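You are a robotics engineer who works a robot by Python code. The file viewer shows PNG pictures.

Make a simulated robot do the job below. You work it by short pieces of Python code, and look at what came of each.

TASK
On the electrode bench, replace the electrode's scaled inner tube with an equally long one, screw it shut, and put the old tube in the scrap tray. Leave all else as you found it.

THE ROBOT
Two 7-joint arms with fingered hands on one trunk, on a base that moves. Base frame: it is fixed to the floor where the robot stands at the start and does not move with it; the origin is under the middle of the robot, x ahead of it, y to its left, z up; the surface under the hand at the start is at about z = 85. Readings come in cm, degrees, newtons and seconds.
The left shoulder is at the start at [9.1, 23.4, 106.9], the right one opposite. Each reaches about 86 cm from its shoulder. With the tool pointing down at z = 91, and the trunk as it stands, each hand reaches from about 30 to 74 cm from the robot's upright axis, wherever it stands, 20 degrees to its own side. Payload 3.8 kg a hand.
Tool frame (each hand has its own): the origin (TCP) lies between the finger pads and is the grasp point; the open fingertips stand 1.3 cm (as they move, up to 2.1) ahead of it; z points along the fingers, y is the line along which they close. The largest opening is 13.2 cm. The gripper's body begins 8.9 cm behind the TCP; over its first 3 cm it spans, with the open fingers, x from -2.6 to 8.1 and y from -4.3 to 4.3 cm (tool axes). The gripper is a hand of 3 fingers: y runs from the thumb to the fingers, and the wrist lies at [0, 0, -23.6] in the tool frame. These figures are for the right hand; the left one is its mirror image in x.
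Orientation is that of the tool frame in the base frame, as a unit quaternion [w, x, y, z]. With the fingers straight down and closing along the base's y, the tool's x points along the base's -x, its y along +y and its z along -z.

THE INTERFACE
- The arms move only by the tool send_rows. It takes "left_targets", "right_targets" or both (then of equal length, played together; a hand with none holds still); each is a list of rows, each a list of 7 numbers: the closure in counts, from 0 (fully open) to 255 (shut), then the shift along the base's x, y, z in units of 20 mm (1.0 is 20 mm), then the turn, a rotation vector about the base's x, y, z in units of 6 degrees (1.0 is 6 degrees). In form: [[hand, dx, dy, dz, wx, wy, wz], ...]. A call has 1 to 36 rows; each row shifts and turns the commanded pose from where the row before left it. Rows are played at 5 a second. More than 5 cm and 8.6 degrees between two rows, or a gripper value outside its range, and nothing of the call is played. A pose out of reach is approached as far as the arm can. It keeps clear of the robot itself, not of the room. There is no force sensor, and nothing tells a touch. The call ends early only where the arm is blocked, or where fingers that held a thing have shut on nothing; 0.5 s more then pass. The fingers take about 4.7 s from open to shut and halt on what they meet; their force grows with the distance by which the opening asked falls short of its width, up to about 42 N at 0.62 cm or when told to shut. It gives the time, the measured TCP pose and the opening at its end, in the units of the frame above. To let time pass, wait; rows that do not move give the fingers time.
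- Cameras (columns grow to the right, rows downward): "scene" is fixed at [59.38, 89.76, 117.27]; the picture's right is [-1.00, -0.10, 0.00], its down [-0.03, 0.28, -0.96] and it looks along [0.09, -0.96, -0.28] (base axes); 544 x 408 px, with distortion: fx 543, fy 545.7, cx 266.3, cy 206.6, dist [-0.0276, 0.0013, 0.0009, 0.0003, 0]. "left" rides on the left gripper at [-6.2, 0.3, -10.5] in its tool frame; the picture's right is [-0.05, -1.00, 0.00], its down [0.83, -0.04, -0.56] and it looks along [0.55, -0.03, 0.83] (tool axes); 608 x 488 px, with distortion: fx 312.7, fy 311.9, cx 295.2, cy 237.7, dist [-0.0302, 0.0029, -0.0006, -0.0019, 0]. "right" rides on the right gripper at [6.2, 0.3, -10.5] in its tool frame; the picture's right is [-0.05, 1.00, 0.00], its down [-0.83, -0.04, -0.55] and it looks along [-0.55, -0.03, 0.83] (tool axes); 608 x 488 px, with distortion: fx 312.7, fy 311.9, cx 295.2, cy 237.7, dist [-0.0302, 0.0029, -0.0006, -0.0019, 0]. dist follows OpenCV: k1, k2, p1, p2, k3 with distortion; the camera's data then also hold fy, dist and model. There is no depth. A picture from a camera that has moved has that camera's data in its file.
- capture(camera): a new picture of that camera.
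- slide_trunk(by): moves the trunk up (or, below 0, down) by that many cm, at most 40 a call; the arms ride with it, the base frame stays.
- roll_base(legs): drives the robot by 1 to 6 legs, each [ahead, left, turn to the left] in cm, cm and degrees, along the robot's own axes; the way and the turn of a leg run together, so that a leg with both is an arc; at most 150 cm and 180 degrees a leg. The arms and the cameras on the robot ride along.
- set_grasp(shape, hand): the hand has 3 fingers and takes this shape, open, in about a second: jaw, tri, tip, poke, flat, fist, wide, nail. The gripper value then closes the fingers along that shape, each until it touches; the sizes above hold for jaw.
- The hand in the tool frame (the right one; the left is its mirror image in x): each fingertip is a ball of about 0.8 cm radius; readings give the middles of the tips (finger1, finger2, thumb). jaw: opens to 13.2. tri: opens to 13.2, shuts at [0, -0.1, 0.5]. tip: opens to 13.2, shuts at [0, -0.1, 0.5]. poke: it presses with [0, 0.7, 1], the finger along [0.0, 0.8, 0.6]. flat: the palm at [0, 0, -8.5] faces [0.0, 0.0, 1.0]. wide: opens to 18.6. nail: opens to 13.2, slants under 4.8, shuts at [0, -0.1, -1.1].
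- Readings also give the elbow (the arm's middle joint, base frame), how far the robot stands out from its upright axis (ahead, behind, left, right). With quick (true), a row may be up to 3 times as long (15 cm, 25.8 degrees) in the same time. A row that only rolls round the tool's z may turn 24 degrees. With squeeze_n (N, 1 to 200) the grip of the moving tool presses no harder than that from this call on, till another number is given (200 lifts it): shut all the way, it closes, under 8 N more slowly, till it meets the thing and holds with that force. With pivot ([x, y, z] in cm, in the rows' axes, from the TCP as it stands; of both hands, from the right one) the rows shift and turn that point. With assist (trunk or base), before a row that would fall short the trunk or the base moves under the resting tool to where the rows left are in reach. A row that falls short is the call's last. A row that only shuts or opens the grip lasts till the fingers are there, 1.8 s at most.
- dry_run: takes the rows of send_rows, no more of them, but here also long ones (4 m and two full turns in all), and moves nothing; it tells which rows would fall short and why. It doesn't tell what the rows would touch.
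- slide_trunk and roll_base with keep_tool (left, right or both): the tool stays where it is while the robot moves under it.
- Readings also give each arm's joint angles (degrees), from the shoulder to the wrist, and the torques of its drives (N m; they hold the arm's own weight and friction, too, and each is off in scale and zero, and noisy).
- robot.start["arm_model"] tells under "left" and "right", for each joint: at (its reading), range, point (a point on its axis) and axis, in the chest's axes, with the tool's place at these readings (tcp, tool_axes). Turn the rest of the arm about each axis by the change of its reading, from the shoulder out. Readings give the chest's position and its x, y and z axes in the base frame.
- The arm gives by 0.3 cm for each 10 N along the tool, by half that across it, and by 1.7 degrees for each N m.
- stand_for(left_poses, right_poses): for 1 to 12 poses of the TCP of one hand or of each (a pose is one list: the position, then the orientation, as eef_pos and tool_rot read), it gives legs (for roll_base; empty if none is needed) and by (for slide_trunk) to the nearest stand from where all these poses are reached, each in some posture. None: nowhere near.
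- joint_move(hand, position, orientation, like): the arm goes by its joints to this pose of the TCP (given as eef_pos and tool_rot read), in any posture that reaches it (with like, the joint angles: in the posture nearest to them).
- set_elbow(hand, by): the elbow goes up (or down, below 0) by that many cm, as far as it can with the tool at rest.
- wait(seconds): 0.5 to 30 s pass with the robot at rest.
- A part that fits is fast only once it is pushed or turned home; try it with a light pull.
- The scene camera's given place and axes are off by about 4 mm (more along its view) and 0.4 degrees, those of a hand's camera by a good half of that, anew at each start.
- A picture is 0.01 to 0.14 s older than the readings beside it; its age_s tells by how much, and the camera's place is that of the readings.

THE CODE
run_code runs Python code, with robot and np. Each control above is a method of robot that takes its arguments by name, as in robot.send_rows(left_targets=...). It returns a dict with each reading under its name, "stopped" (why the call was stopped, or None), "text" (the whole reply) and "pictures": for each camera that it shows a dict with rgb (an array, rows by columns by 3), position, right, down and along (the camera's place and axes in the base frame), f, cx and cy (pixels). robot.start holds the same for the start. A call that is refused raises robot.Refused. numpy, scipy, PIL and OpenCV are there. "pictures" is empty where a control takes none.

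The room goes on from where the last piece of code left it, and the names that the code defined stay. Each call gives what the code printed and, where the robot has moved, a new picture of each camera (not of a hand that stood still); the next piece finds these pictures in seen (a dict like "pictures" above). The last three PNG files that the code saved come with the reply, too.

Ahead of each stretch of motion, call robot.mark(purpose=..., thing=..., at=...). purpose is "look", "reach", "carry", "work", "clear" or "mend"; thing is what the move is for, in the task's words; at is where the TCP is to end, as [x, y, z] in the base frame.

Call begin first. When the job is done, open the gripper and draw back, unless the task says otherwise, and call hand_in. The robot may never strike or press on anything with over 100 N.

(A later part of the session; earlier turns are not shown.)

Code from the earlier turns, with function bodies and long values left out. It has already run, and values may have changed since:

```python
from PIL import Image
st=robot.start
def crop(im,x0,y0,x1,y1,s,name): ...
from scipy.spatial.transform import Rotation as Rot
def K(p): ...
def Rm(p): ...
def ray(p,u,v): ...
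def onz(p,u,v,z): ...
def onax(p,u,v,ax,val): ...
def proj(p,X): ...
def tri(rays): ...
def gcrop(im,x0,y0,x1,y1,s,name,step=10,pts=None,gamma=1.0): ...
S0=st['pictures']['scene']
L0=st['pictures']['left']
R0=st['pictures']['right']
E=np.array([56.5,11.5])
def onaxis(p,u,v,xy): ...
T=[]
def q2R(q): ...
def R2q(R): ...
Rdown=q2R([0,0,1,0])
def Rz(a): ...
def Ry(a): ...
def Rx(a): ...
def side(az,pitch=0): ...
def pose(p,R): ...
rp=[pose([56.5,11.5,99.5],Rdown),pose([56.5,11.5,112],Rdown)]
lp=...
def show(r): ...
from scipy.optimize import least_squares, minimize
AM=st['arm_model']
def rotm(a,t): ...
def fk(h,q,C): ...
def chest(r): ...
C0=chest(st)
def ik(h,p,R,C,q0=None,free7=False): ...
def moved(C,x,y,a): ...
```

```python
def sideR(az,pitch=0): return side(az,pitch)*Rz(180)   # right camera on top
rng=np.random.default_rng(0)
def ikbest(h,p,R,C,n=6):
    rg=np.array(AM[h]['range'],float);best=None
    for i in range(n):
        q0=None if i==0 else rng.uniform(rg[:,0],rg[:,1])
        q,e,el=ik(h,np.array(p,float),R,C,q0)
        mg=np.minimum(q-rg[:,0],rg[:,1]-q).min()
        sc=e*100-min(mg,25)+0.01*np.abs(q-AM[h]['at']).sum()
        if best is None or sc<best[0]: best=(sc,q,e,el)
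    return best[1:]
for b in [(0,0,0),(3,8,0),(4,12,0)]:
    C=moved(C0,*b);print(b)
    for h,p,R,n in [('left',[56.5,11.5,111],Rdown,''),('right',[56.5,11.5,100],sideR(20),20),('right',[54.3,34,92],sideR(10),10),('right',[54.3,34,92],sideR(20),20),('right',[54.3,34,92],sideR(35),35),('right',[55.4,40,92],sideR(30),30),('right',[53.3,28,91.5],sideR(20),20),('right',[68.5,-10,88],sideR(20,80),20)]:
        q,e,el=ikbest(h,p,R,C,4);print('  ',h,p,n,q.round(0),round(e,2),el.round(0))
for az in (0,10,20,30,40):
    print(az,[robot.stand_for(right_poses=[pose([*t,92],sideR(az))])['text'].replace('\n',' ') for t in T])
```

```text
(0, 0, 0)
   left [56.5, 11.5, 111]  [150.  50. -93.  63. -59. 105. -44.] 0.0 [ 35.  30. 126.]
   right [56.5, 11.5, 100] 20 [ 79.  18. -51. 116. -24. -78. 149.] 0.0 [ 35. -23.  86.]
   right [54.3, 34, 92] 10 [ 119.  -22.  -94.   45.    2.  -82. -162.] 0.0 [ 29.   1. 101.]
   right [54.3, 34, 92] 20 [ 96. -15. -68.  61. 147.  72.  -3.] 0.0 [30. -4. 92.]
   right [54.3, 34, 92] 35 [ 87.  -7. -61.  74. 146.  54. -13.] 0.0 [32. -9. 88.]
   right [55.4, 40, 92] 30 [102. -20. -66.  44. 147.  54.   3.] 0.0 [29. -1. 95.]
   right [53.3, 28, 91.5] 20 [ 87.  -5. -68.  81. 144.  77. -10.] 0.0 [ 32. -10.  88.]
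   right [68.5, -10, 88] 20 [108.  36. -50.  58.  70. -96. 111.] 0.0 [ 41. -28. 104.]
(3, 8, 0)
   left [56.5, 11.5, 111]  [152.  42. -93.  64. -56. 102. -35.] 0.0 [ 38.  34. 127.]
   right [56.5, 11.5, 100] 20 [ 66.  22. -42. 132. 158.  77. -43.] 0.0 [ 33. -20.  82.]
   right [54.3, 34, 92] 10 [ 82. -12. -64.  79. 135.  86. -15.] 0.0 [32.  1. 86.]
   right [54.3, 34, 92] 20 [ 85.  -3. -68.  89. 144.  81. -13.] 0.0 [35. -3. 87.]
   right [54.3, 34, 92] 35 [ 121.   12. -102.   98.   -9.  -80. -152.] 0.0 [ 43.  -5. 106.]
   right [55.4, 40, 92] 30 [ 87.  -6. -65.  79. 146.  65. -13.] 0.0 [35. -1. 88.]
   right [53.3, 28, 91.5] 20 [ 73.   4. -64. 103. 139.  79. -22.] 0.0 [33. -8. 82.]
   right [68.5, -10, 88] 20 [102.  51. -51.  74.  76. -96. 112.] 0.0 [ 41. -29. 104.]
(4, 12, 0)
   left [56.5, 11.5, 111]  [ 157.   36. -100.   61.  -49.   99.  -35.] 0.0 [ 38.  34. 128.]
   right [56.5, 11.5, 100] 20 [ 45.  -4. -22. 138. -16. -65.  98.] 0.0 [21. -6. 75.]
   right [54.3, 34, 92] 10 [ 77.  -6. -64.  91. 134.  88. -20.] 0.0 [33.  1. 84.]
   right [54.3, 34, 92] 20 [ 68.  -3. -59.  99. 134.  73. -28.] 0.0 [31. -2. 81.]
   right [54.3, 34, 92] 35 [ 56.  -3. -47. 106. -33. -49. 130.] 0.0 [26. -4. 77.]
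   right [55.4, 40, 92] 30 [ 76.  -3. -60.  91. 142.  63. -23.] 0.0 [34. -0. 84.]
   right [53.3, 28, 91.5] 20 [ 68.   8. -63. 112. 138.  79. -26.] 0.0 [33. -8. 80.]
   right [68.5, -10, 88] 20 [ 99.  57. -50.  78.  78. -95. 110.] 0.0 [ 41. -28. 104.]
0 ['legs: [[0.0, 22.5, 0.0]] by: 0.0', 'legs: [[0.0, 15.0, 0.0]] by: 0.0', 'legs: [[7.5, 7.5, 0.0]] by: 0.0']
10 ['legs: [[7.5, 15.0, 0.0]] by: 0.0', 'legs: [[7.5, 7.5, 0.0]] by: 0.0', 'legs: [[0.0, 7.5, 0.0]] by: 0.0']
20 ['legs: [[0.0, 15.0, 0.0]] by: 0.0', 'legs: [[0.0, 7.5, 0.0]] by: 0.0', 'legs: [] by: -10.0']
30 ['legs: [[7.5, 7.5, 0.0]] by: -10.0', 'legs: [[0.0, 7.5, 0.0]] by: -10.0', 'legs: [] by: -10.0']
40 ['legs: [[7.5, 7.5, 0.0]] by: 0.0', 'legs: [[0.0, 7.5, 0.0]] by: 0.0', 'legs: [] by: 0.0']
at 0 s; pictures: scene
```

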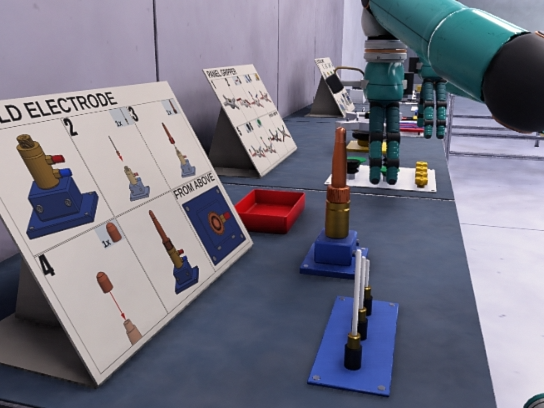

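```python
cur=st
def P(h): return np.array(cur[h+'_eef_pos'],float),q2R(cur[h+'_tool_rot'])
def longrows(p0,R0_,wps,g=0):
    rows=[]
    for p,R in wps:
        p=np.array(p,float);rows.append([g,*((p-p0)/2),*((R*R0_.inv()).as_rotvec(degrees=True)/6)]);p0,R0_=p,R
    return [[float(x) for x in r] for r in rows]
for b in [(3,10),(6,14)]:
  for az in (15,25):
    o=np.array([*b,0]);R=sideR(az,25)
    wps=[([48,8,101]-o,R),([56.5,11.5,100]-o,R),([56.5,11.5,105]-o,R),([68.5,-10,88]-o,sideR(20,90)),([48,0,103]-o,R),([46,30,93]-o,R),([54.3,34,92]-o,R),([55.4,40,92]-o,R),([55.4,40,103]-o,R)]
    r=robot.dry_run(right_targets=longrows(*P('right'),wps));print(b,az,r['text'])
    C=moved(C0,*b,0);q=AM['right']['at']
    for p,R in wps:
        q,e,el=ik('right',p+o,R,C,q);print('   ',p+o,q.round(0),round(e,2),el.round(0))
# finger geometry from the right camera
pR,RR=P('right')
for n,(u,v,x) in dict(j3=(508,183,2.2),j2=(538,239,2.3),tj3=(85,232,1.0),tj2=(67,292,1.1)).items():
    X=onax(R0,u,v,0,pR[0]-x);print(n,RR.inv().apply(X-pR))
```

```text
(3, 10) 15 right hand would fall short: row 1, 2, 5, 6, 9 (row 1: joint 4 at its end (1 is at the shoulder); short by 8.3 cm and 66.0 degrees; the last pose is in reach with the trunk moved by 5.0 cm; with assist the robot looks for a place from which the rows are in reach)
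right fingertips at the last pose, as now bent (base frame): [[55.2, 23.1, 103.9], [54.3, 22.8, 101.7], [50.8, 37.3, 102.8]]
    [ 48   8 101] [-66. 147. 118. 141.  45. -84. 172.] 7.05 [ 34. -33. 112.]
    [ 56.5  11.5 100. ] [-64. 147. 108. 130.  39. -70. 172.] 8.3 [ 34. -33. 113.]
    [ 56.5  11.5 105. ] [-52. 147. 105. 127.  48. -70. 172.] 7.29 [ 33. -32. 117.]
    [ 68.5 -10.   88. ] [-58. 147.  90.  80. 104. -78. 108.] 9.84 [ 34. -32. 114.]
    [ 48   0 103] [-66. 141. 121. 144.  49. -85. 172.] 3.69 [ 31. -36. 113.]
    [46 30 93] [-66. 147. 107. 139.  39. -64. 172.] 26.13 [ 34. -33. 112.]
    [54.3 34.  92. ] [-63. 147. 102. 131.  37. -56. 172.] 29.11 [ 34. -33. 112.]
    [55.4 40.  92. ] [-60. 147. 100. 129.  40. -52. 172.] 34.35 [ 34. -32. 114.]
    [ 55.4  40.  103. ] [-41. 147.  96. 126.  55. -52. 172.] 32.27 [ 32. -31. 120.]
(3, 10) 25 right hand would fall short: row 1, 2, 5, 6, 9 (row 1: joint 4 at its end (1 is at the shoulder); short by 6.3 cm and 48.0 degrees; the last pose is in reach with the trunk moved by 5.0 cm; with assist the robot looks for a place from which the rows are in reach)
right fingertips at the last pose, as now bent (base frame): [[56.4, 23.7, 103.9], [55.5, 23.3, 101.7], [49.6, 36.9, 102.8]]
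    [ 48   8 101] [  81.   25.  -28.  144.   20. -115.  137.] 2.84 [ 39. -17.  89.]
    [ 56.5  11.5 100. ] [ 82.  31. -34. 132.  20. -98. 139.] 0.0 [ 40. -20.  91.]
    [ 56.5  11.5 105. ] [  93.   36.  -34.  131.   30. -100.  145.] 0.0 [ 42. -21.  97.]
    [ 68.5 -10.   88. ] [111.  49. -65.  59.  87. -98. 105.] 0.0 [ 43. -24. 108.]
    [ 48   0 103] [  78.   32.   -6.  144.   39. -115.  127.] 5.21 [ 39. -23.  90.]
    [46 30 93] [  80.   -3.  -57.  116.  -13. -105.  143.] 0.0 [34. -2. 85.]
    [54.3 34.  92. ] [ 85.  -3. -51.  98.  -8. -89. 143.] 0.0 [36. -1. 88.]
    [55.4 40.  92. ] [ 97.  -7. -56.  81.  -2. -83. 154.] 0.0 [37.  2. 93.]
    [ 55.4  40.  103. ] [111.  -5. -50.  81.   9. -90. 151.] 0.0 [ 39.   4. 101.]
(6, 14) 15 right hand would fall short: row 1, 2, 3, 4, 5, 6, 7, 9 (row 1: joint 4 at its end (1 is at the shoulder); short by 6.9 cm and 70.0 degrees; the last pose is in reach with the trunk moved by 5.0 cm; with assist the robot looks for a place from which the rows are in reach)
right fingertips at the last pose, as now bent (base frame): [[52.2, 19.1, 103.9], [51.3, 18.8, 101.7], [47.8, 33.3, 102.8]]
    [ 48   8 101] [-66. 147. 122. 144.  49. -89. 172.] 6.63 [ 37. -29. 113.]
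    [ 56.5  11.5 100. ] [-66. 147. 112. 135.  39. -77. 172.] 5.52 [ 37. -29. 112.]
    [ 56.5  11.5 105. ] [-60. 147. 114. 134.  45. -79. 172.] 4.32 [ 37. -28. 114.]
    [ 68.5 -10.   88. ] [-58. 147.  90.  78. 104. -81. 106.] 5.83 [ 37. -28. 114.]
    [ 48   0 103] [-59. 131. 115. 144.  55. -76. 172.] 6.31 [ 30. -34. 116.]
    [46 30 93] [-66. 147. 109. 142.  40. -69. 172.] 23.52 [ 37. -29. 112.]
    [54.3 34.  92. ] [-66. 147. 104. 134.  36. -60. 172.] 25.77 [ 37. -29. 112.]
    [55.4 40.  92. ] [-63. 147. 102. 132.  39. -56. 172.] 30.85 [ 37. -29. 113.]
    [ 55.4  40.  103. ] [-40. 147.  97. 128.  56. -56. 172.] 28.65 [ 35. -27. 120.]
(6, 14) 25 right hand would fall short: row 1, 2, 3, 5, 6, 7 (row 1: joint 4 at its end (1 is at the shoulder); short by 5.8 cm and 56.0 degrees; the last pose is in reach with the trunk moved by 5.0 cm; with assist the robot looks for a place from which the rows are in reach)
right fingertips at the last pose, as now bent (base frame): [[53.4, 19.7, 103.9], [52.5, 19.3, 101.7], [46.6, 32.9, 102.8]]
    [ 48   8 101] [-66. 146. 117. 144.  45. -79. 172.] 4.66 [ 36. -29. 112.]
    [ 56.5  11.5 100. ] [-66. 147. 108. 135.  36. -69. 172.] 1.79 [ 37. -29. 112.]
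    [ 56.5  11.5 105. ] [-57. 147. 108. 133.  44. -70. 172.] 0.64 [ 37. -28. 115.]
    [ 68.5 -10.   88. ] [-58. 147.  90.  78. 104. -81. 106.] 5.83 [ 37. -28. 114.]
    [ 48   0 103] [-39. 120.  90. 144.  58. -52. 164.] 5.53 [ 24. -37. 118.]
    [46 30 93] [-66. 147. 106. 143.  36. -62. 172.] 20.02 [ 37. -29. 112.]
    [54.3 34.  92. ] [-66. 147. 101. 134.  33. -53. 172.] 22.68 [ 37. -29. 112.]
    [55.4 40.  92. ] [-61. 147.  99. 132.  35. -49. 172.] 27.96 [ 37. -29. 113.]
    [ 55.4  40.  103. ] [-41. 147.  95. 129.  52. -49. 172.] 25.76 [ 35. -27. 120.]
j3 [ 2.19  6.47 -2.13]
j2 [ 2.28  5.4  -5.1 ]
tj3 [ 0.99 -6.71 -1.83]
tj2 [ 1.08 -5.4  -4.83]
at 0 s; pictures: scene
```

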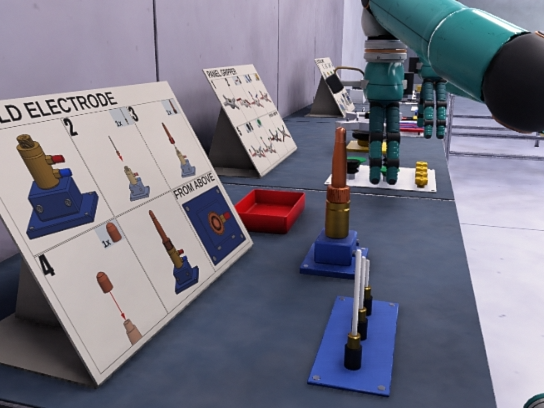

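```python
cmd={'left':[np.array([50.45,8.5,100.03]),Rdown,0],'right':[np.array([37.97,-22.1,101.64]),Rdown,0]}
LOG=[]
def brief(h,r=None):
    r=r or cur
    R=q2R(r[h+'_tool_rot']);p=np.array(r[h+'_eef_pos'])
    print('t',r['time'],'stopped',r['stopped'],'| pos',p,'dev',p-cmd[h][0],'rotdev',(R*cmd[h][1].inv()).as_rotvec(degrees=True),'open',r[h+'_opening'])
    print('   tips',r[h+'_fingertips'],'q',r[h+'_joint angles'],'tau',r[h+'_joint torques'],'elbow',r[h+'_elbow'],'chest',r['chest position'])
def rows_of(h,path):
    p0,R0_,g0=cmd[h];rows=[]
    for p,R,g in path:
        p=np.array(p,float);rows.append([float(g),*map(float,(p-p0)/2),*map(float,(R*R0_.inv()).as_rotvec(degrees=True)/6)]);p0,R0_=p,R
    return rows
def play(h,path,dry=False,**kw):
    global cur
    rows=rows_of(h,path)
    if dry:
        r=robot.dry_run(**{h+'_targets':rows});print(r['text']);return r
    r=robot.send_rows(**{h+'_targets':rows},**kw);cur=r;LOG.append(r)
    cmd[h]=[np.array(path[-1][0],float),path[-1][1],path[-1][2]]
    brief(h)
    if r['stopped']: print(r['text'])
    return r
def sm(s): s=np.clip(s,0,1);return s*s*(3-2*s)
YAW0=-105
tgt=np.array([*E,100.0])-(Rz(YAW0)*Rdown).apply([0,0.2,0])
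p0=cmd['left'][0];path=[];N=16
for i in range(1,N+1):
    s=i/N;path.append((p0+(tgt-p0)*sm(s/0.5),Rz(YAW0*sm((s-0.2)/0.8))*Rdown,150*np.clip((s-.1)/.9,0,1)))
for p,R,g in path[:9]: print(R.inv().apply(np.array([*E,106])-p),round(g))
r=play('left',path,dry=True)
if 'fall short' not in r['text']:
    robot.mark(purpose='reach',thing="electrode's copper shank",at=[float(x) for x in tgt])
    play('left',path)
```

```text
[-5.8   2.87 -5.97] 0
[-5.13  2.52 -5.97] 4
[-4.2   2.03 -5.98] 15
[-3.09  1.54 -5.98] 25
[-1.95  1.11 -5.99] 35
[-0.99  0.66 -6.  ] 46
[-0.38  0.24 -6.  ] 56
[-0.19  0.06 -6.  ] 67
[-0.17  0.1  -6.  ] 77
every row is in reach
left fingertips at the last pose, as now bent (base frame): [[63.2, 8.5, 99.5], [63.8, 10.8, 99.5], [49.1, 13.5, 99.6]]
Traceback (most recent call last):
  File "code9", line 34, in <module>
    play('left',path)
    ~~~~^^^^^^^^^^^^^
  File "code9", line 19, in play
    r=robot.send_rows(**{h+'_targets':rows},**kw);cur=r;LOG.append(r)
Refused: row 7 steps farther than a row can; nothing moved
at 0 s; pictures: scene
```

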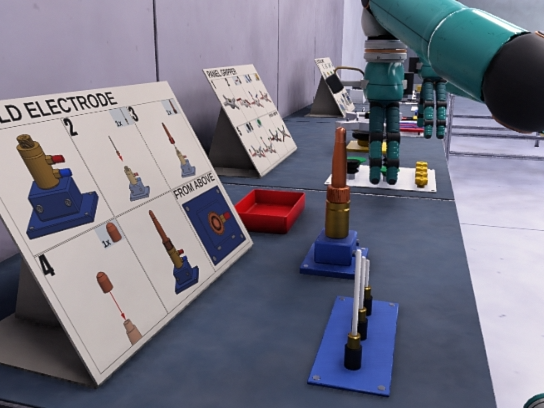

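```python
def tz(s,a=0.2):
    s=float(np.clip(s,0,1));v=1/(1-a)
    return v*s*s/(2*a) if s<a else (1-v*(1-s)**2/(2*a) if s>1-a else v*(s-a/2))
path=[];N=20
for i in range(1,N+1):
    s=i/N;path.append((p0+(tgt-p0)*sm(s/0.45),Rz(YAW0*tz((s-0.2)/0.8))*Rdown,150*np.clip((s-.1)/.9,0,1)))
robot.mark(purpose='reach',thing="electrode's copper shank",at=[float(x) for x in tgt])
r=play('left',path);print(r['pictures'].keys())
```

```text
t 4.5 stopped None | pos [ 56.37  11.43 100.15] dev [ 0.06 -0.12  0.15] rotdev [-0.09 -0.07  0.14] open 5.09
   tips [[-1.21, 3.41, 0.47], [1.19, 3.39, 0.52], [0.0, -3.49, 0.35]] q [127.4, 53.4, -71.5, 79.7, -76.4, 102.9, -137.9] tau [15.67, 3.59, 5.33, -1.92, 0.03, -0.16, 0.05] elbow [38.34, 34.36, 116.06] chest [4.35, -0.03, 106.1]
dict_keys([])
at 4 s; pictures: scene, left
```

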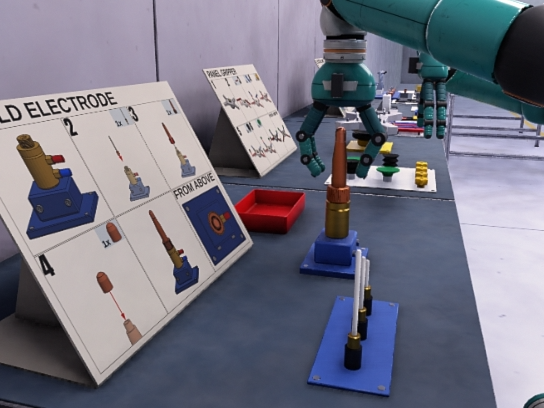

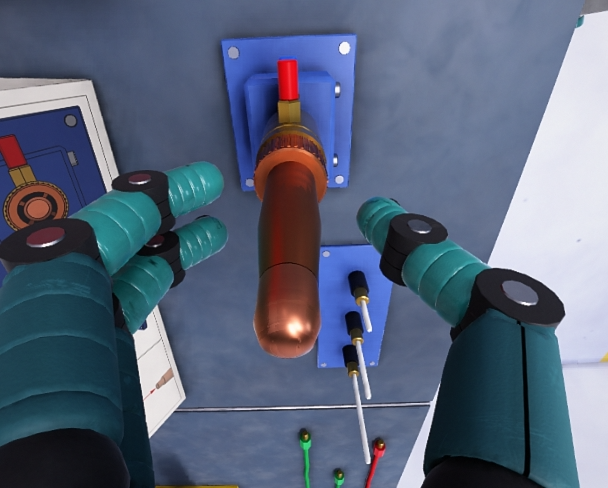

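```python
S1=seen['scene'];L1=seen['left'];r1=cur
def circ(c,r,n=36,R=None):
    a=np.linspace(0,2*np.pi,n,endpoint=False);X=np.c_[r*np.cos(a),r*np.sin(a),0*a]
    if R is not None:X=R.apply(X)
    return X+c
def ball(p,c,r=0.8,n=24):
    d=c-p['position'];D=np.linalg.norm(d);d=d/D;a=np.cross(d,[0.3,0.2,1]);a/=np.linalg.norm(a);b=np.cross(d,a)
    t=np.linspace(0,2*np.pi,n,endpoint=False);rr=r*np.sqrt(1-r*r/D/D)
    return c-d*r*r/D+rr*(np.outer(np.cos(t),a)+np.outer(np.sin(t),b))
def tips(h,r=None):
    r=r or cur;return q2R(r[h+'_tool_rot']).apply(np.array(r[h+'_fingertips']))+r[h+'_eef_pos']
def model(p,E,h='left'):
    X=[circ([*E,97.7],1.6),circ([*E,104.4],.8),ball(p,np.array([*E,105.7]))]
    if h: X+=[ball(p,c) for c in tips(h)]
    return proj(p,np.vstack(X))
gcrop(L1['rgb'],150,20,440,380,4,'a.png',step=20,pts=model(L1,E),gamma=.8)
gcrop(S1['rgb'],290,80,400,240,8,'b.png',pts=model(S1,E),gamma=.8)
gcrop(L1['rgb'],310,235,410,475,6,'c.png',gamma=.8)
print({a:b for a,b in L1.items() if a!='rgb'})
```

```text
{'position': array([ 55.06,   5.56, 110.57]), 'right': array([-0.98,  0.2 , -0.  ]), 'down': array([0.17, 0.82, 0.55]), 'along': array([ 0.11,  0.54, -0.83]), 'f': 312.7, 'cx': 295.2, 'cy': 237.7, 'fy': 311.9, 'dist': array([-0.03,  0.  , -0.  , -0.  ,  0.  ]), 'model': 'radial', 'age_s': 0.026}
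at 4 s; pictures: a.png, b.png, c.png
```

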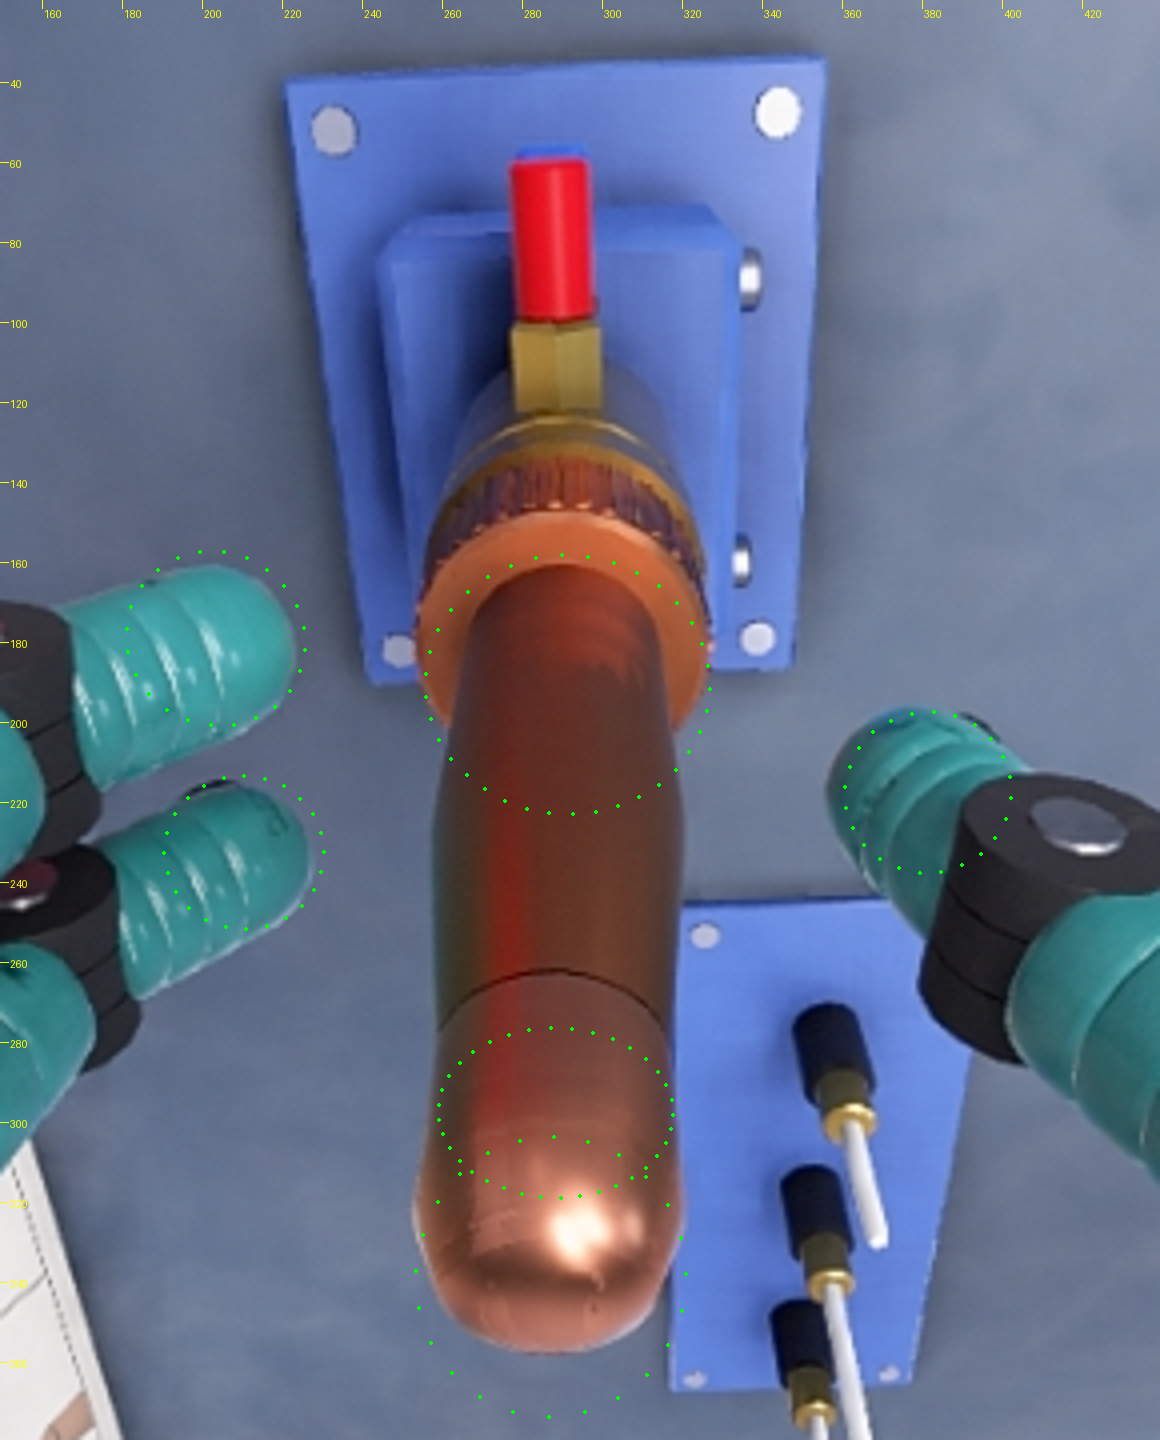

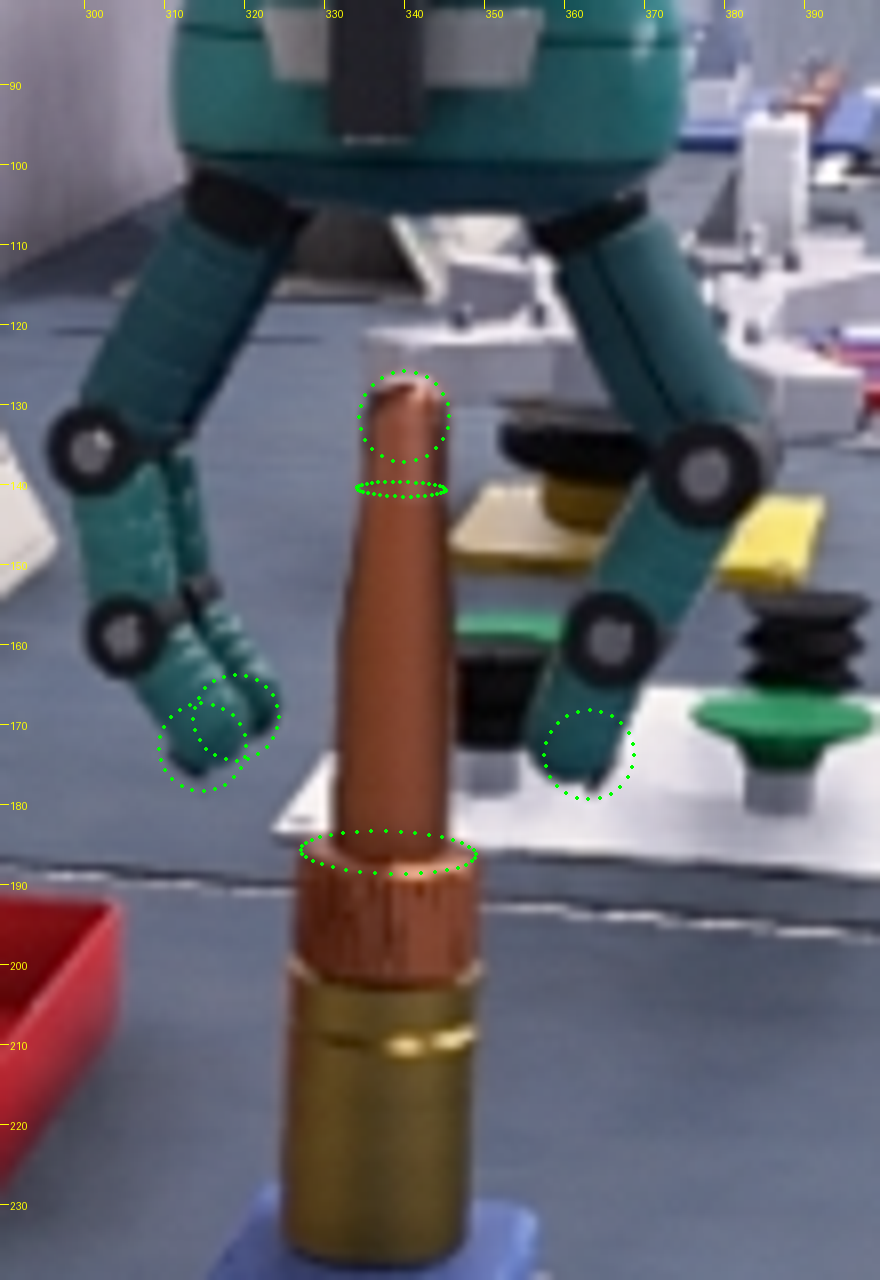

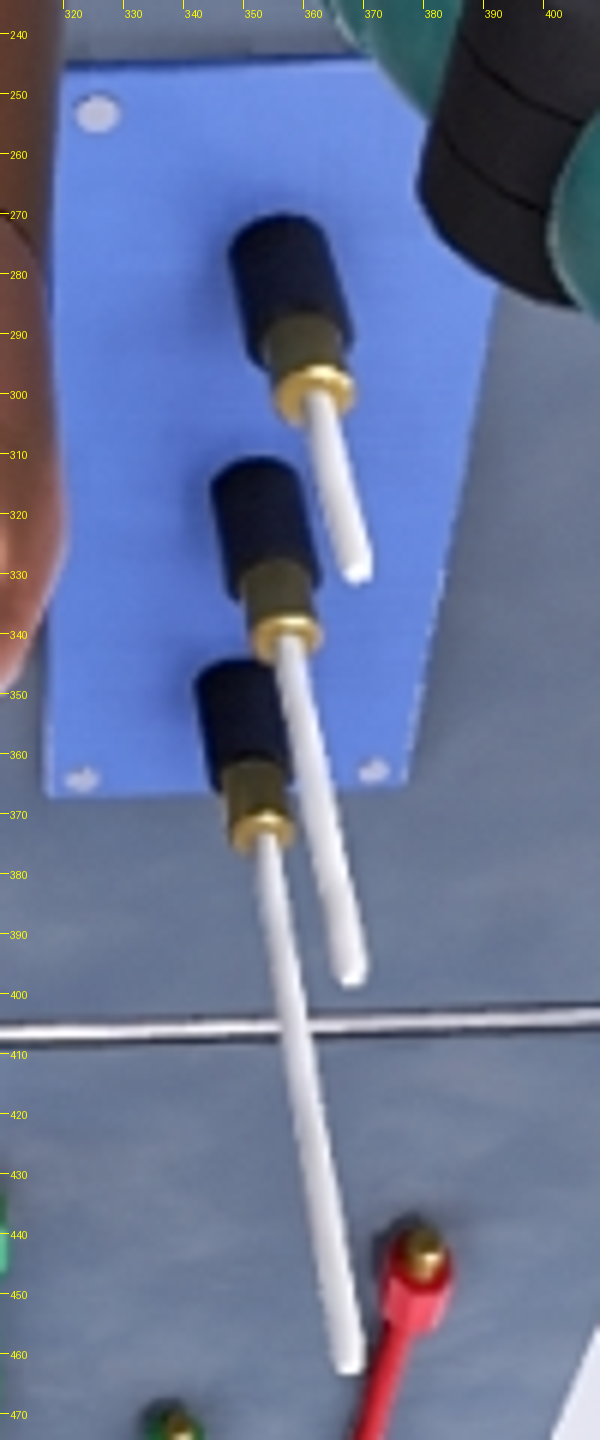

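```python
np.set_printoptions(precision=3)
def c4(x,y,x0,y0,s): return (x/s+x0-0.5,y/s+y0-0.5)
A=lambda x,y:c4(x,y,150,20,4); B=lambda x,y:c4(x,y,310,235,6); C_=lambda x,y:c4(x,y,0,0,4)
Sa=lambda x,y:c4(x,y,295,120,8); Sb=lambda x,y:c4(x,y,300,240,8)
PICS={'S0':(S0,'scene'),'L0':(L0,'left'),'L1':(L1,'left')}
obs=[('p0','L1',A(778,112)),('p1','L1',A(334,131)),('p2','L1',A(400,650)),('p3','L1',A(758,638)),
('p0','L0',C_(1241,421)),('p0','S0',Sa(543,1029)),('p2','S0',Sa(87,1166)),
('r0','L0',C_(292,505)),('r0','S0',Sb(735,515)),('r1','S0',Sb(337,469)),('r2','S0',Sb(130,1101)),('r3','S0',Sb(651,1183)),
('r1','L1',B(97,114)),('r2','L1',B(82,779)),('r3','L1',B(373,771)),
('f2','L1',B(315,394)),('f1','L1',B(287,638)),('f0','L1',B(264,831)),('t2','L1',B(356,571)),('t1','L1',B(350,976)),('t0','L1',B(348,1367)),
('f2','S0',Sb(537,378)),('f1','S0',Sb(490,553)),('f0','S0',Sb(435,762)),('t2','S0',Sb(542,160)),('t1','S0',Sb(508,135)),('t0','S0',Sb(470,82))]
cobs=[('nut','L1',[A(*q) for q in [(563,510),(500,523),(450,557),(421,610),(417,660),(430,703),(630,524),(680,562),(705,610),(709,655),(692,710)]]),
('sh','L1',[A(*q) for q in [(563,564),(520,573),(485,598),(610,575),(643,600)]]),
('cap','L1',[A(*q) for q in [(556,970),(510,977),(470,998),(445,1024),(600,977),(640,999),(665,1026)]]),
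('cap','L0',[C_(*q) for q in [(703,2),(730,48),(748,105),(754,160),(748,215),(728,260),(700,293)]]),
('sh','L0',[C_(*q) for q in [(950,2),(980,45),(998,100),(1002,150),(988,200),(960,236)]]),
('nut','L0',[C_(*q) for q in [(1030,2),(1055,60),(1065,120),(1058,185),(1030,247),(985,293),(930,317),(880,322)]])]
# fingertip middles seen in the pictures (loose)
t1=tips('left',r1);t0_=tips('left',st)
kobs=[(t1[0],'L1',A(213,645),.08),(t1[1],'L1',A(238,858),.08),(t1[2],'L1',A(910,790),.12),(t1[1],'S0',(314.5,171.5),.12),(t1[0],'S0',(319.5,166.7),.15),(t0_[0],'S0',(374.4,178.3),.12),(t0_[1],'S0',(391.8,179),.12)]
def corr(p,c):
    M=Rm(p);q=dict(p);q['position']=p['position']+M.T@c[:3];M2=Rot.from_rotvec(c[3:6],degrees=True).as_matrix().T@M
    q['right'],q['down'],q['along']=M2;return q
def unpack(x):
    d=dict(cs=x[0:6],cl=x[6:12],n0=x[12:18],n1=x[18:24]);g=x[24:]
    Ex,Ey,ya,pa,pb,pz,nz,nr,sr,cz,cr,rx,ry,ra,rw,rl,rz,sp,fz,t0,t1_,t2=g
    pts={}
    for i,(a,b) in enumerate([(-1,-1),(1,-1),(1,1),(-1,1)]):
        pts['p%d'%i]=np.array([Ex,Ey,pz])+Rz(ya).apply([a*pa,b*pb,0]);pts['r%d'%i]=np.array([rx,ry,rz])+Rz(ra).apply([a*rw,b*rl,0])
    for i,t in enumerate((t0,t1_,t2)):
        c=np.array([rx,ry,0])+Rz(ra).apply([0,(1-i)*sp,0]);pts['f%d'%i]=c+[0,0,fz];pts['t%d'%i]=c+[0,0,t]
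    cir=dict(nut=(nz,nr),sh=(nz,sr),cap=(cz,cr))
    cams={'S0':corr(S0,d['cs']),'L0':corr(L0,d['cl']+d['n0']),'L1':corr(L1,d['cl']+d['n1'])}
    return d,pts,cir,cams,np.array([Ex,Ey])
def res(x):
    d,pts,cir,cams,Ec=unpack(x);r=[]
    for n,c,uv in obs: r+=list((proj(cams[c],pts[n])[0]-uv)/0.5)
    for n,c,uvs in cobs:
        z,rad=cir[n]
        for uv in uvs:
            X=onz(cams[c],*uv,z);D=np.linalg.norm(X-cams[c]['position']);r.append((np.linalg.norm(X[:2]-Ec)-rad)/D*312/1.0)
    for X,c,uv,sg in kobs:
        D=np.linalg.norm(X-cams[c]['position']);r+=list((proj(cams[c],X)[0]-uv)*D/cams[c]['f']/sg)
    r+=list(d['cs']/[.3,.3,.6,.3,.3,.3])+list(d['cl']/[.17,.17,.3,.17,.17,.17])+list(d['n0']/[.04,.04,.04,.1,.1,.1])+list(d['n1']/[.04,.04,.04,.1,.1,.1])
    return np.array(r)
x0=np.r_[np.zeros(24),56.5,11.5,-10,3.7,4.7,86.5,97.7,1.6,1,104.4,.8,54.3,34,-10,3.2,9,85.9,6,89.4,98.6,95.6,92.9]
s=least_squares(res,x0);d,pts,cir,cams,Ec=unpack(s.x)
sd=np.sqrt(np.diag(np.linalg.inv(s.jac.T@s.jac)))
print(s.cost,len(s.fun));print(d);print(s.x[24:]);print(sd[24:]);print(s.fun.round(1))
for k in pts:print(k,pts[k])
```

```text
20.730621150166957 136
{'cs': array([ 0.01 ,  0.183, -0.309, -0.152,  0.005, -0.121]), 'cl': array([ 0.102, -0.017,  0.161, -0.287,  0.12 ,  0.238]), 'n0': array([ 0.045,  0.015, -0.01 , -0.106,  0.042,  0.01 ]), 'n1': array([-0.04 , -0.016,  0.013,  0.006, -0.001,  0.072])}
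[ 56.4    11.297  -9.796   3.725   4.732  86.133  97.302   1.644   1.089 104.071   0.807  54.239  34.105  -9.878   3.21    9.233  85.539   6.042  88.991
  98.257  95.23   92.524]
[0.031 0.046 0.207 0.028 0.033 0.112 0.111 0.017 0.019 0.096 0.022 0.062 0.145 0.17  0.027 0.064 0.107 0.052 0.093 0.074 0.078 0.085]
[ 0.2  0.2  0.4  0.2  0.6  0.4  0.1 -0.1  0.2  0.4  0.9  0.1  0.3  0.2 -0.3  0.4  0.7  0.2  0.5 -0.3  0.6 -0.   0.6  0.1  0.6 -0.5  0.1 -0.1 -0.3 -0.3 -0.4
  0.3 -0.7 -0.4 -1.   0.6  0.3  0.   0.6  0.1  0.4 -0.3 -2.2 -0.5 -1.1 -0.2 -0.2  0.5 -0.2  0.1  0.3  0.3  0.3 -0.3  0.3  0.2  0.5  0.3  0.3  0.4  0.6  0.6
  0.4  0.  -0.1 -0.6 -0.5  0.  -0.4  0.2  0.2 -0.2 -0.6 -0.2  0.3  0.   0.4 -0.6 -0.1 -0.1  0.1  0.4  0.2  0.2  0.3 -0.1 -0.3  0.2  0.5  0.6 -0.5 -0.2 -0.1
 -0.2 -0.6 -0.8 -0.7 -0.1 -1.5 -1.2 -0.8 -0.9  1.  -0.2  0.1 -1.3 -0.7  0.1 -0.2  0.6  0.   0.4  0.   0.6 -0.5 -0.5  0.  -0.4  0.6 -0.1  0.5 -1.7  0.7  1.4
  1.1  0.4 -0.3 -1.1  0.4  0.1 -1.  -0.4  0.3  0.1 -0.   0.7]
p0 [51.924  7.268 86.133]
r0 [49.492 25.56  85.539]
p1 [59.265  6.    86.133]
r1 [55.817 24.458 85.539]
p2 [60.876 15.327 86.133]
r2 [58.985 42.651 85.539]
p3 [53.534 16.595 86.133]
r3 [52.66  43.752 85.539]
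f0 [55.275 40.057 88.991]
t0 [55.275 40.057 98.257]
f1 [54.239 34.105 88.991]
t1 [54.239 34.105 95.23 ]
f2 [53.202 28.153 88.991]
t2 [53.202 28.153 92.524]
at 4 s; pictures: none, as the robot has not moved
```

```python
np.set_printoptions(precision=2)
E=Ec.copy();CS=d['cs'].copy();CL=d['cl'].copy();PT=pts
p,R,g=cmd['left'];dp=np.array([-0.13,-0.09,-0.5])
robot.mark(purpose='reach',thing="electrode's copper shank",at=[56.24,11.34,99.65])
r=play('left',[(p+dp*.5,R,165),(p+dp,R,180),(p+dp,R,255),(p+dp,R,255)])
print(tips('left'))
```

```text
t 7.5 stopped None | pos [56.2  11.48 99.55] dev [0.02 0.02 0.05] rotdev [-0.16  0.02  0.21] open 1.47
   tips [[-1.27, 1.37, 0.32], [1.23, 1.23, 0.43], [0.0, -1.26, 0.31]] q [126.8, 53.7, -71.5, 80.8, -76.5, 102.3, -137.2] tau [16.49, 5.67, 6.02, -2.74, -0.56, -0.48, -0.01] elbow [38.3, 34.44, 116.04] chest [4.34, -0.03, 106.1]
[[57.2   9.9  99.23]
 [57.7  12.35 99.12]
 [54.98 11.8  99.24]]
at 8 s; pictures: scene, left
```

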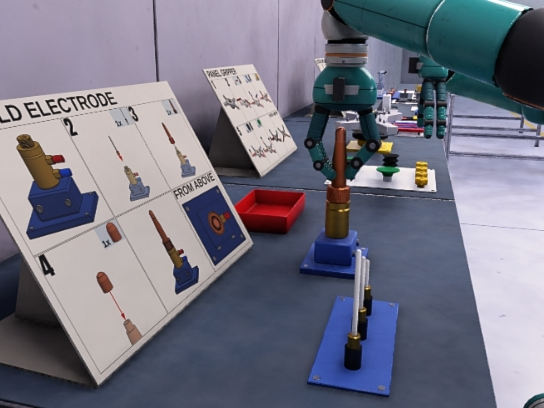

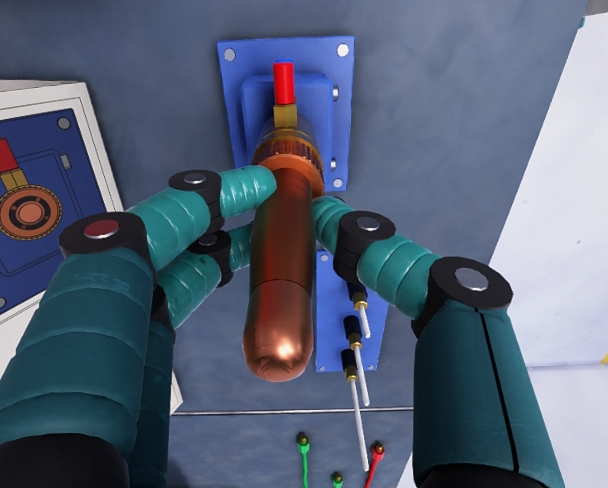

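```python
S2=seen['scene'];L2=seen['left'];r2=cur
G0=(cmd['left'][0].copy(),cmd['left'][1])
AX=np.array([56.43,11.31,0])
def turned(a,dz,G=None,ax=None):
    G=G or G0; ax=AX if ax is None else ax
    return ax+Rz(a).apply(G[0]-ax)+[0,0,dz],Rz(a)*G[1]
N=13
path=[(*turned(90*tz(i/N,.15),0.09*tz(i/N,.15)),255) for i in range(1,N+1)]
robot.mark(purpose='work',thing="electrode's copper shank (unscrew)",at=[float(x) for x in path[-1][0]])
r=play('left',path);print(tips('left'))
```

```text
t 10.5 stopped None | pos [56.28 11.01 99.69] dev [ 0.   -0.05  0.1 ] rotdev [ 0.33 -0.16  0.3 ] open 1.47
   tips [[-1.19, 1.34, 0.38], [1.15, 1.3, 0.4], [0.0, -1.26, 0.31]] q [130.6, 53.5, -77.6, 79.9, -73.4, 99.5, -48.0] tau [17.69, 5.38, 5.51, -3.62, -0.77, -0.26, 0.1] elbow [38.17, 33.87, 117.34] chest [4.34, -0.03, 106.06]
[[57.77 12.01 99.32]
 [55.5  12.56 99.3 ]
 [55.96  9.79 99.37]]
at 10 s; pictures: scene, left
```

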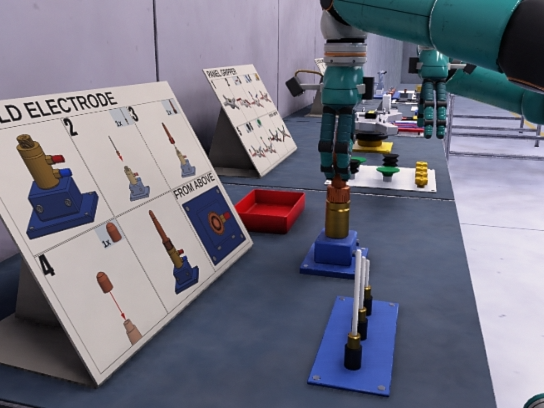

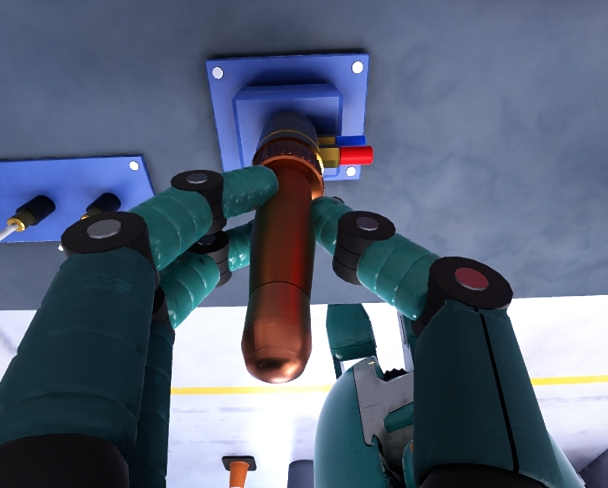

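```python
S3=seen['scene'];L3=seen['left'];r3=cur
def strip(ims,box,s,name,gamma=.7):
    x0,y0,x1,y1=box;out=[]
    for im in ims:
        gcrop(im['rgb'] if isinstance(im,dict) else im,x0,y0,x1,y1,s,'/tmp/t.jpg',gamma=gamma);out.append(np.array(Image.open('/tmp/t.jpg')))
    Image.fromarray(np.hstack(out)).save(name)
strip([S0,S2,S3],(318,170,358,220),12,'a.png')
strip([L2,L3],(240,105,335,205),8,'b.png')
strip([L2,L3],(230,270,325,395),7,'c.png')
for S in (S0,S2,S3):
    a=S['rgb'][183:208,333:343].astype(float).mean(1);print(a[:,0].round(0));print((a[:,1]/a[:,0]).round(2))
```

```text
[ 92.  85.  81.  78.  90. 148. 139.  96.  88.  87.  88.  86.  85.  83.  82.  82.  83.  84.  83.  62.  51.  74.  76.  75.  74.]
[0.43 0.41 0.4  0.37 0.38 0.57 0.54 0.39 0.4  0.43 0.44 0.43 0.43 0.42 0.42 0.43 0.43 0.44 0.47 0.42 0.45 0.7  0.73 0.73 0.73]
[ 70.  68.  65.  63.  72. 130. 140.  97.  90.  91.  91.  89.  86.  85.  84.  83.  81.  82.  81.  60.  48.  73.  75.  74.  73.]
[0.42 0.42 0.4  0.36 0.35 0.57 0.57 0.41 0.4  0.42 0.42 0.41 0.41 0.41 0.42 0.42 0.41 0.43 0.47 0.41 0.44 0.7  0.73 0.74 0.73]
[65. 63. 62. 62. 62. 72. 81. 84. 83. 85. 87. 88. 87. 88. 87. 86. 86. 86. 83. 55. 44. 74. 76. 75. 74.]
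[0.4  0.38 0.37 0.38 0.35 0.41 0.44 0.43 0.41 0.42 0.43 0.44 0.42 0.43 0.43 0.42 0.41 0.43 0.48 0.4  0.45 0.72 0.74 0.73 0.72]
at 10 s; pictures: a.png, b.png, c.png
```

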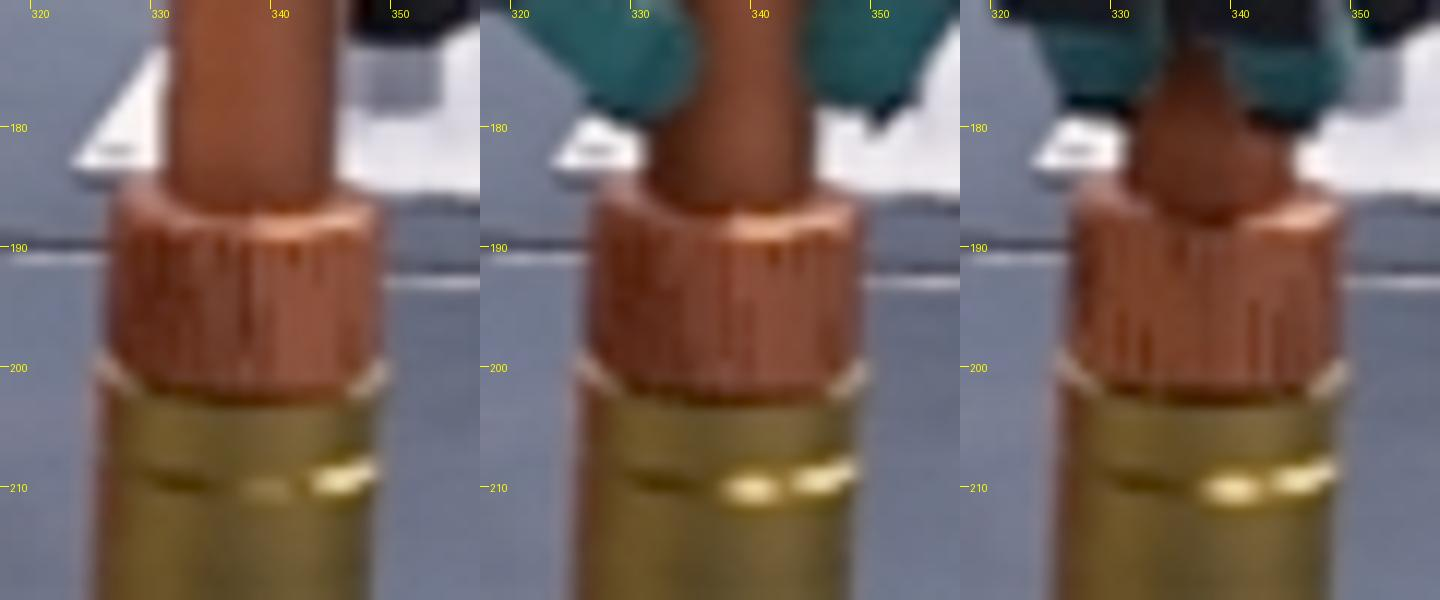

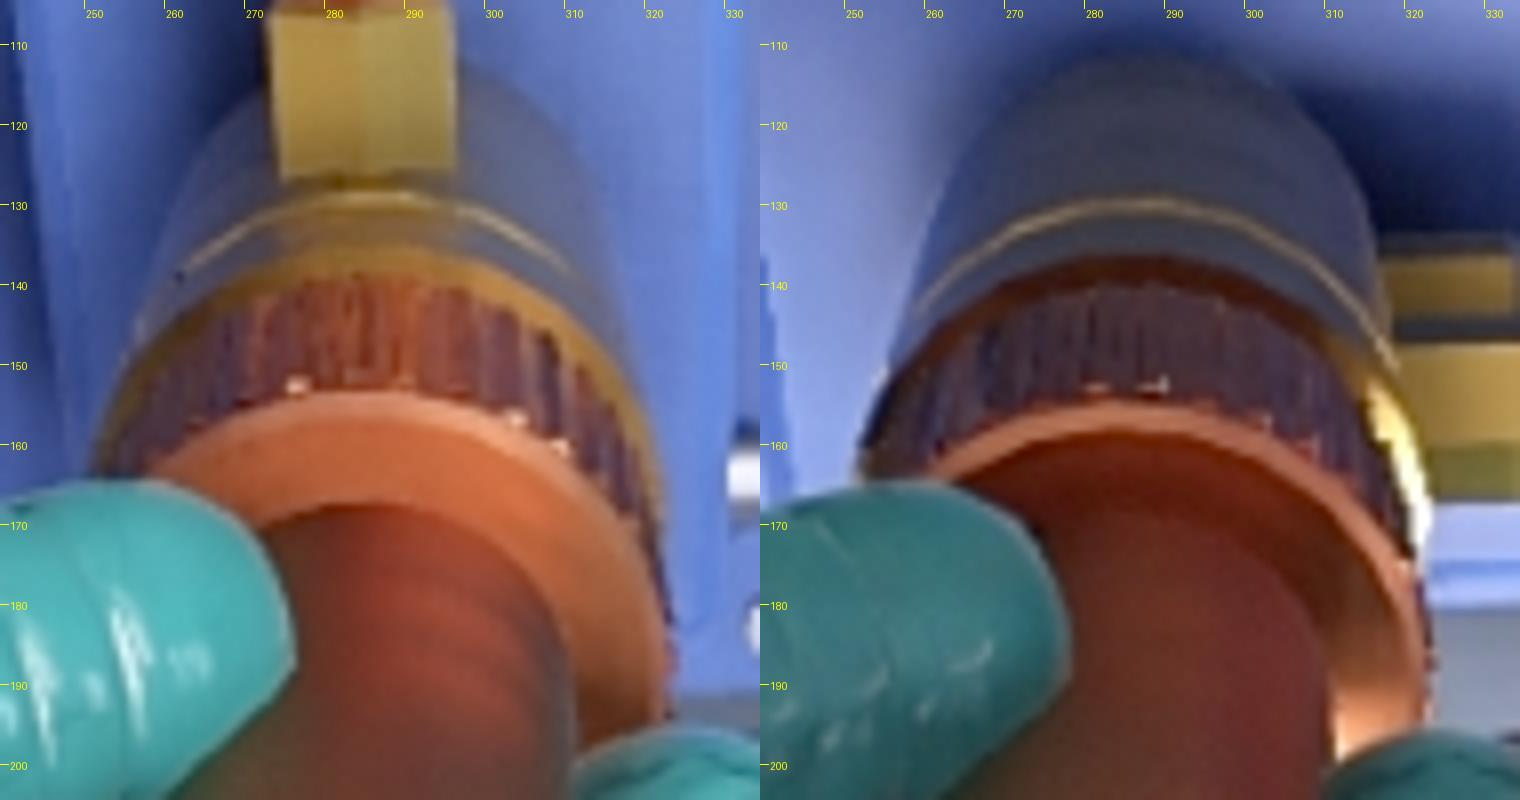

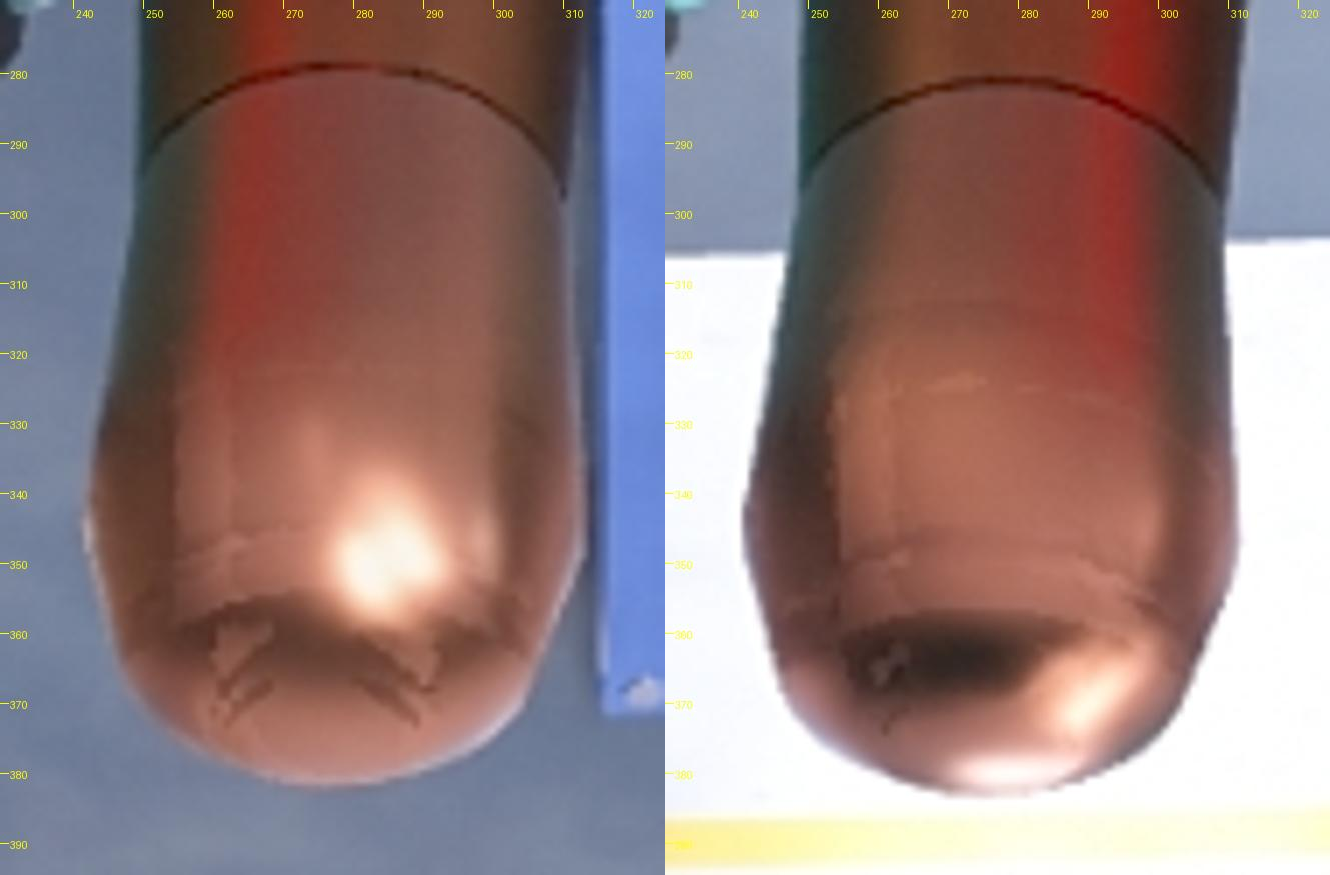

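```python
AX=np.array([56.41,11.29,0])
G1=(cmd['left'][0].copy(),cmd['left'][1])
N=28
path=[(*turned(210*tz(i/N,.1),0.18*tz(i/N,.1),G1),255) for i in range(1,N+1)]
r=play('left',path,dry=True)
if 'fall short' not in r['text']:
    robot.mark(purpose='work',thing="electrode's copper shank (unscrew)",at=[float(x) for x in path[-1][0]])
    r=play('left',path);print(tips('left'))
    def cap(c): return robot.capture(camera=c)['pictures'][c]
    S4=cap('scene');L4=cap('left');r4=cur
    strip([S2,S3,S4],(318,170,358,220),12,'a.png')
    strip([L3,L4],(240,105,335,205),8,'b.png')
```

```text
every row is in reach
left fingertips at the last pose, as now bent (base frame): [[55.6, 10.0, 99.5], [58.0, 10.6, 99.5], [56.1, 12.8, 99.6]]
t 16.3 stopped None | pos [56.39 11.57 99.7 ] dev [-0.02  0.01 -0.07] rotdev [-0.34 -0.04 -0.07] open 1.48
   tips [[-1.19, 1.34, 0.38], [1.15, 1.3, 0.4], [0.0, -1.26, 0.31]] q [144.9, 54.6, -101.6, 80.1, -59.4, 87.3, 155.6] tau [18.49, 4.78, 5.72, -5.03, -0.85, -0.67, 0.13] elbow [35.71, 33.2, 122.92] chest [4.34, -0.12, 105.97]
[[55.59  9.97 99.33]
 [57.84 10.61 99.31]
 [56.07 12.79 99.38]]
at 16 s; pictures: scene, left, a.png, b.png
```

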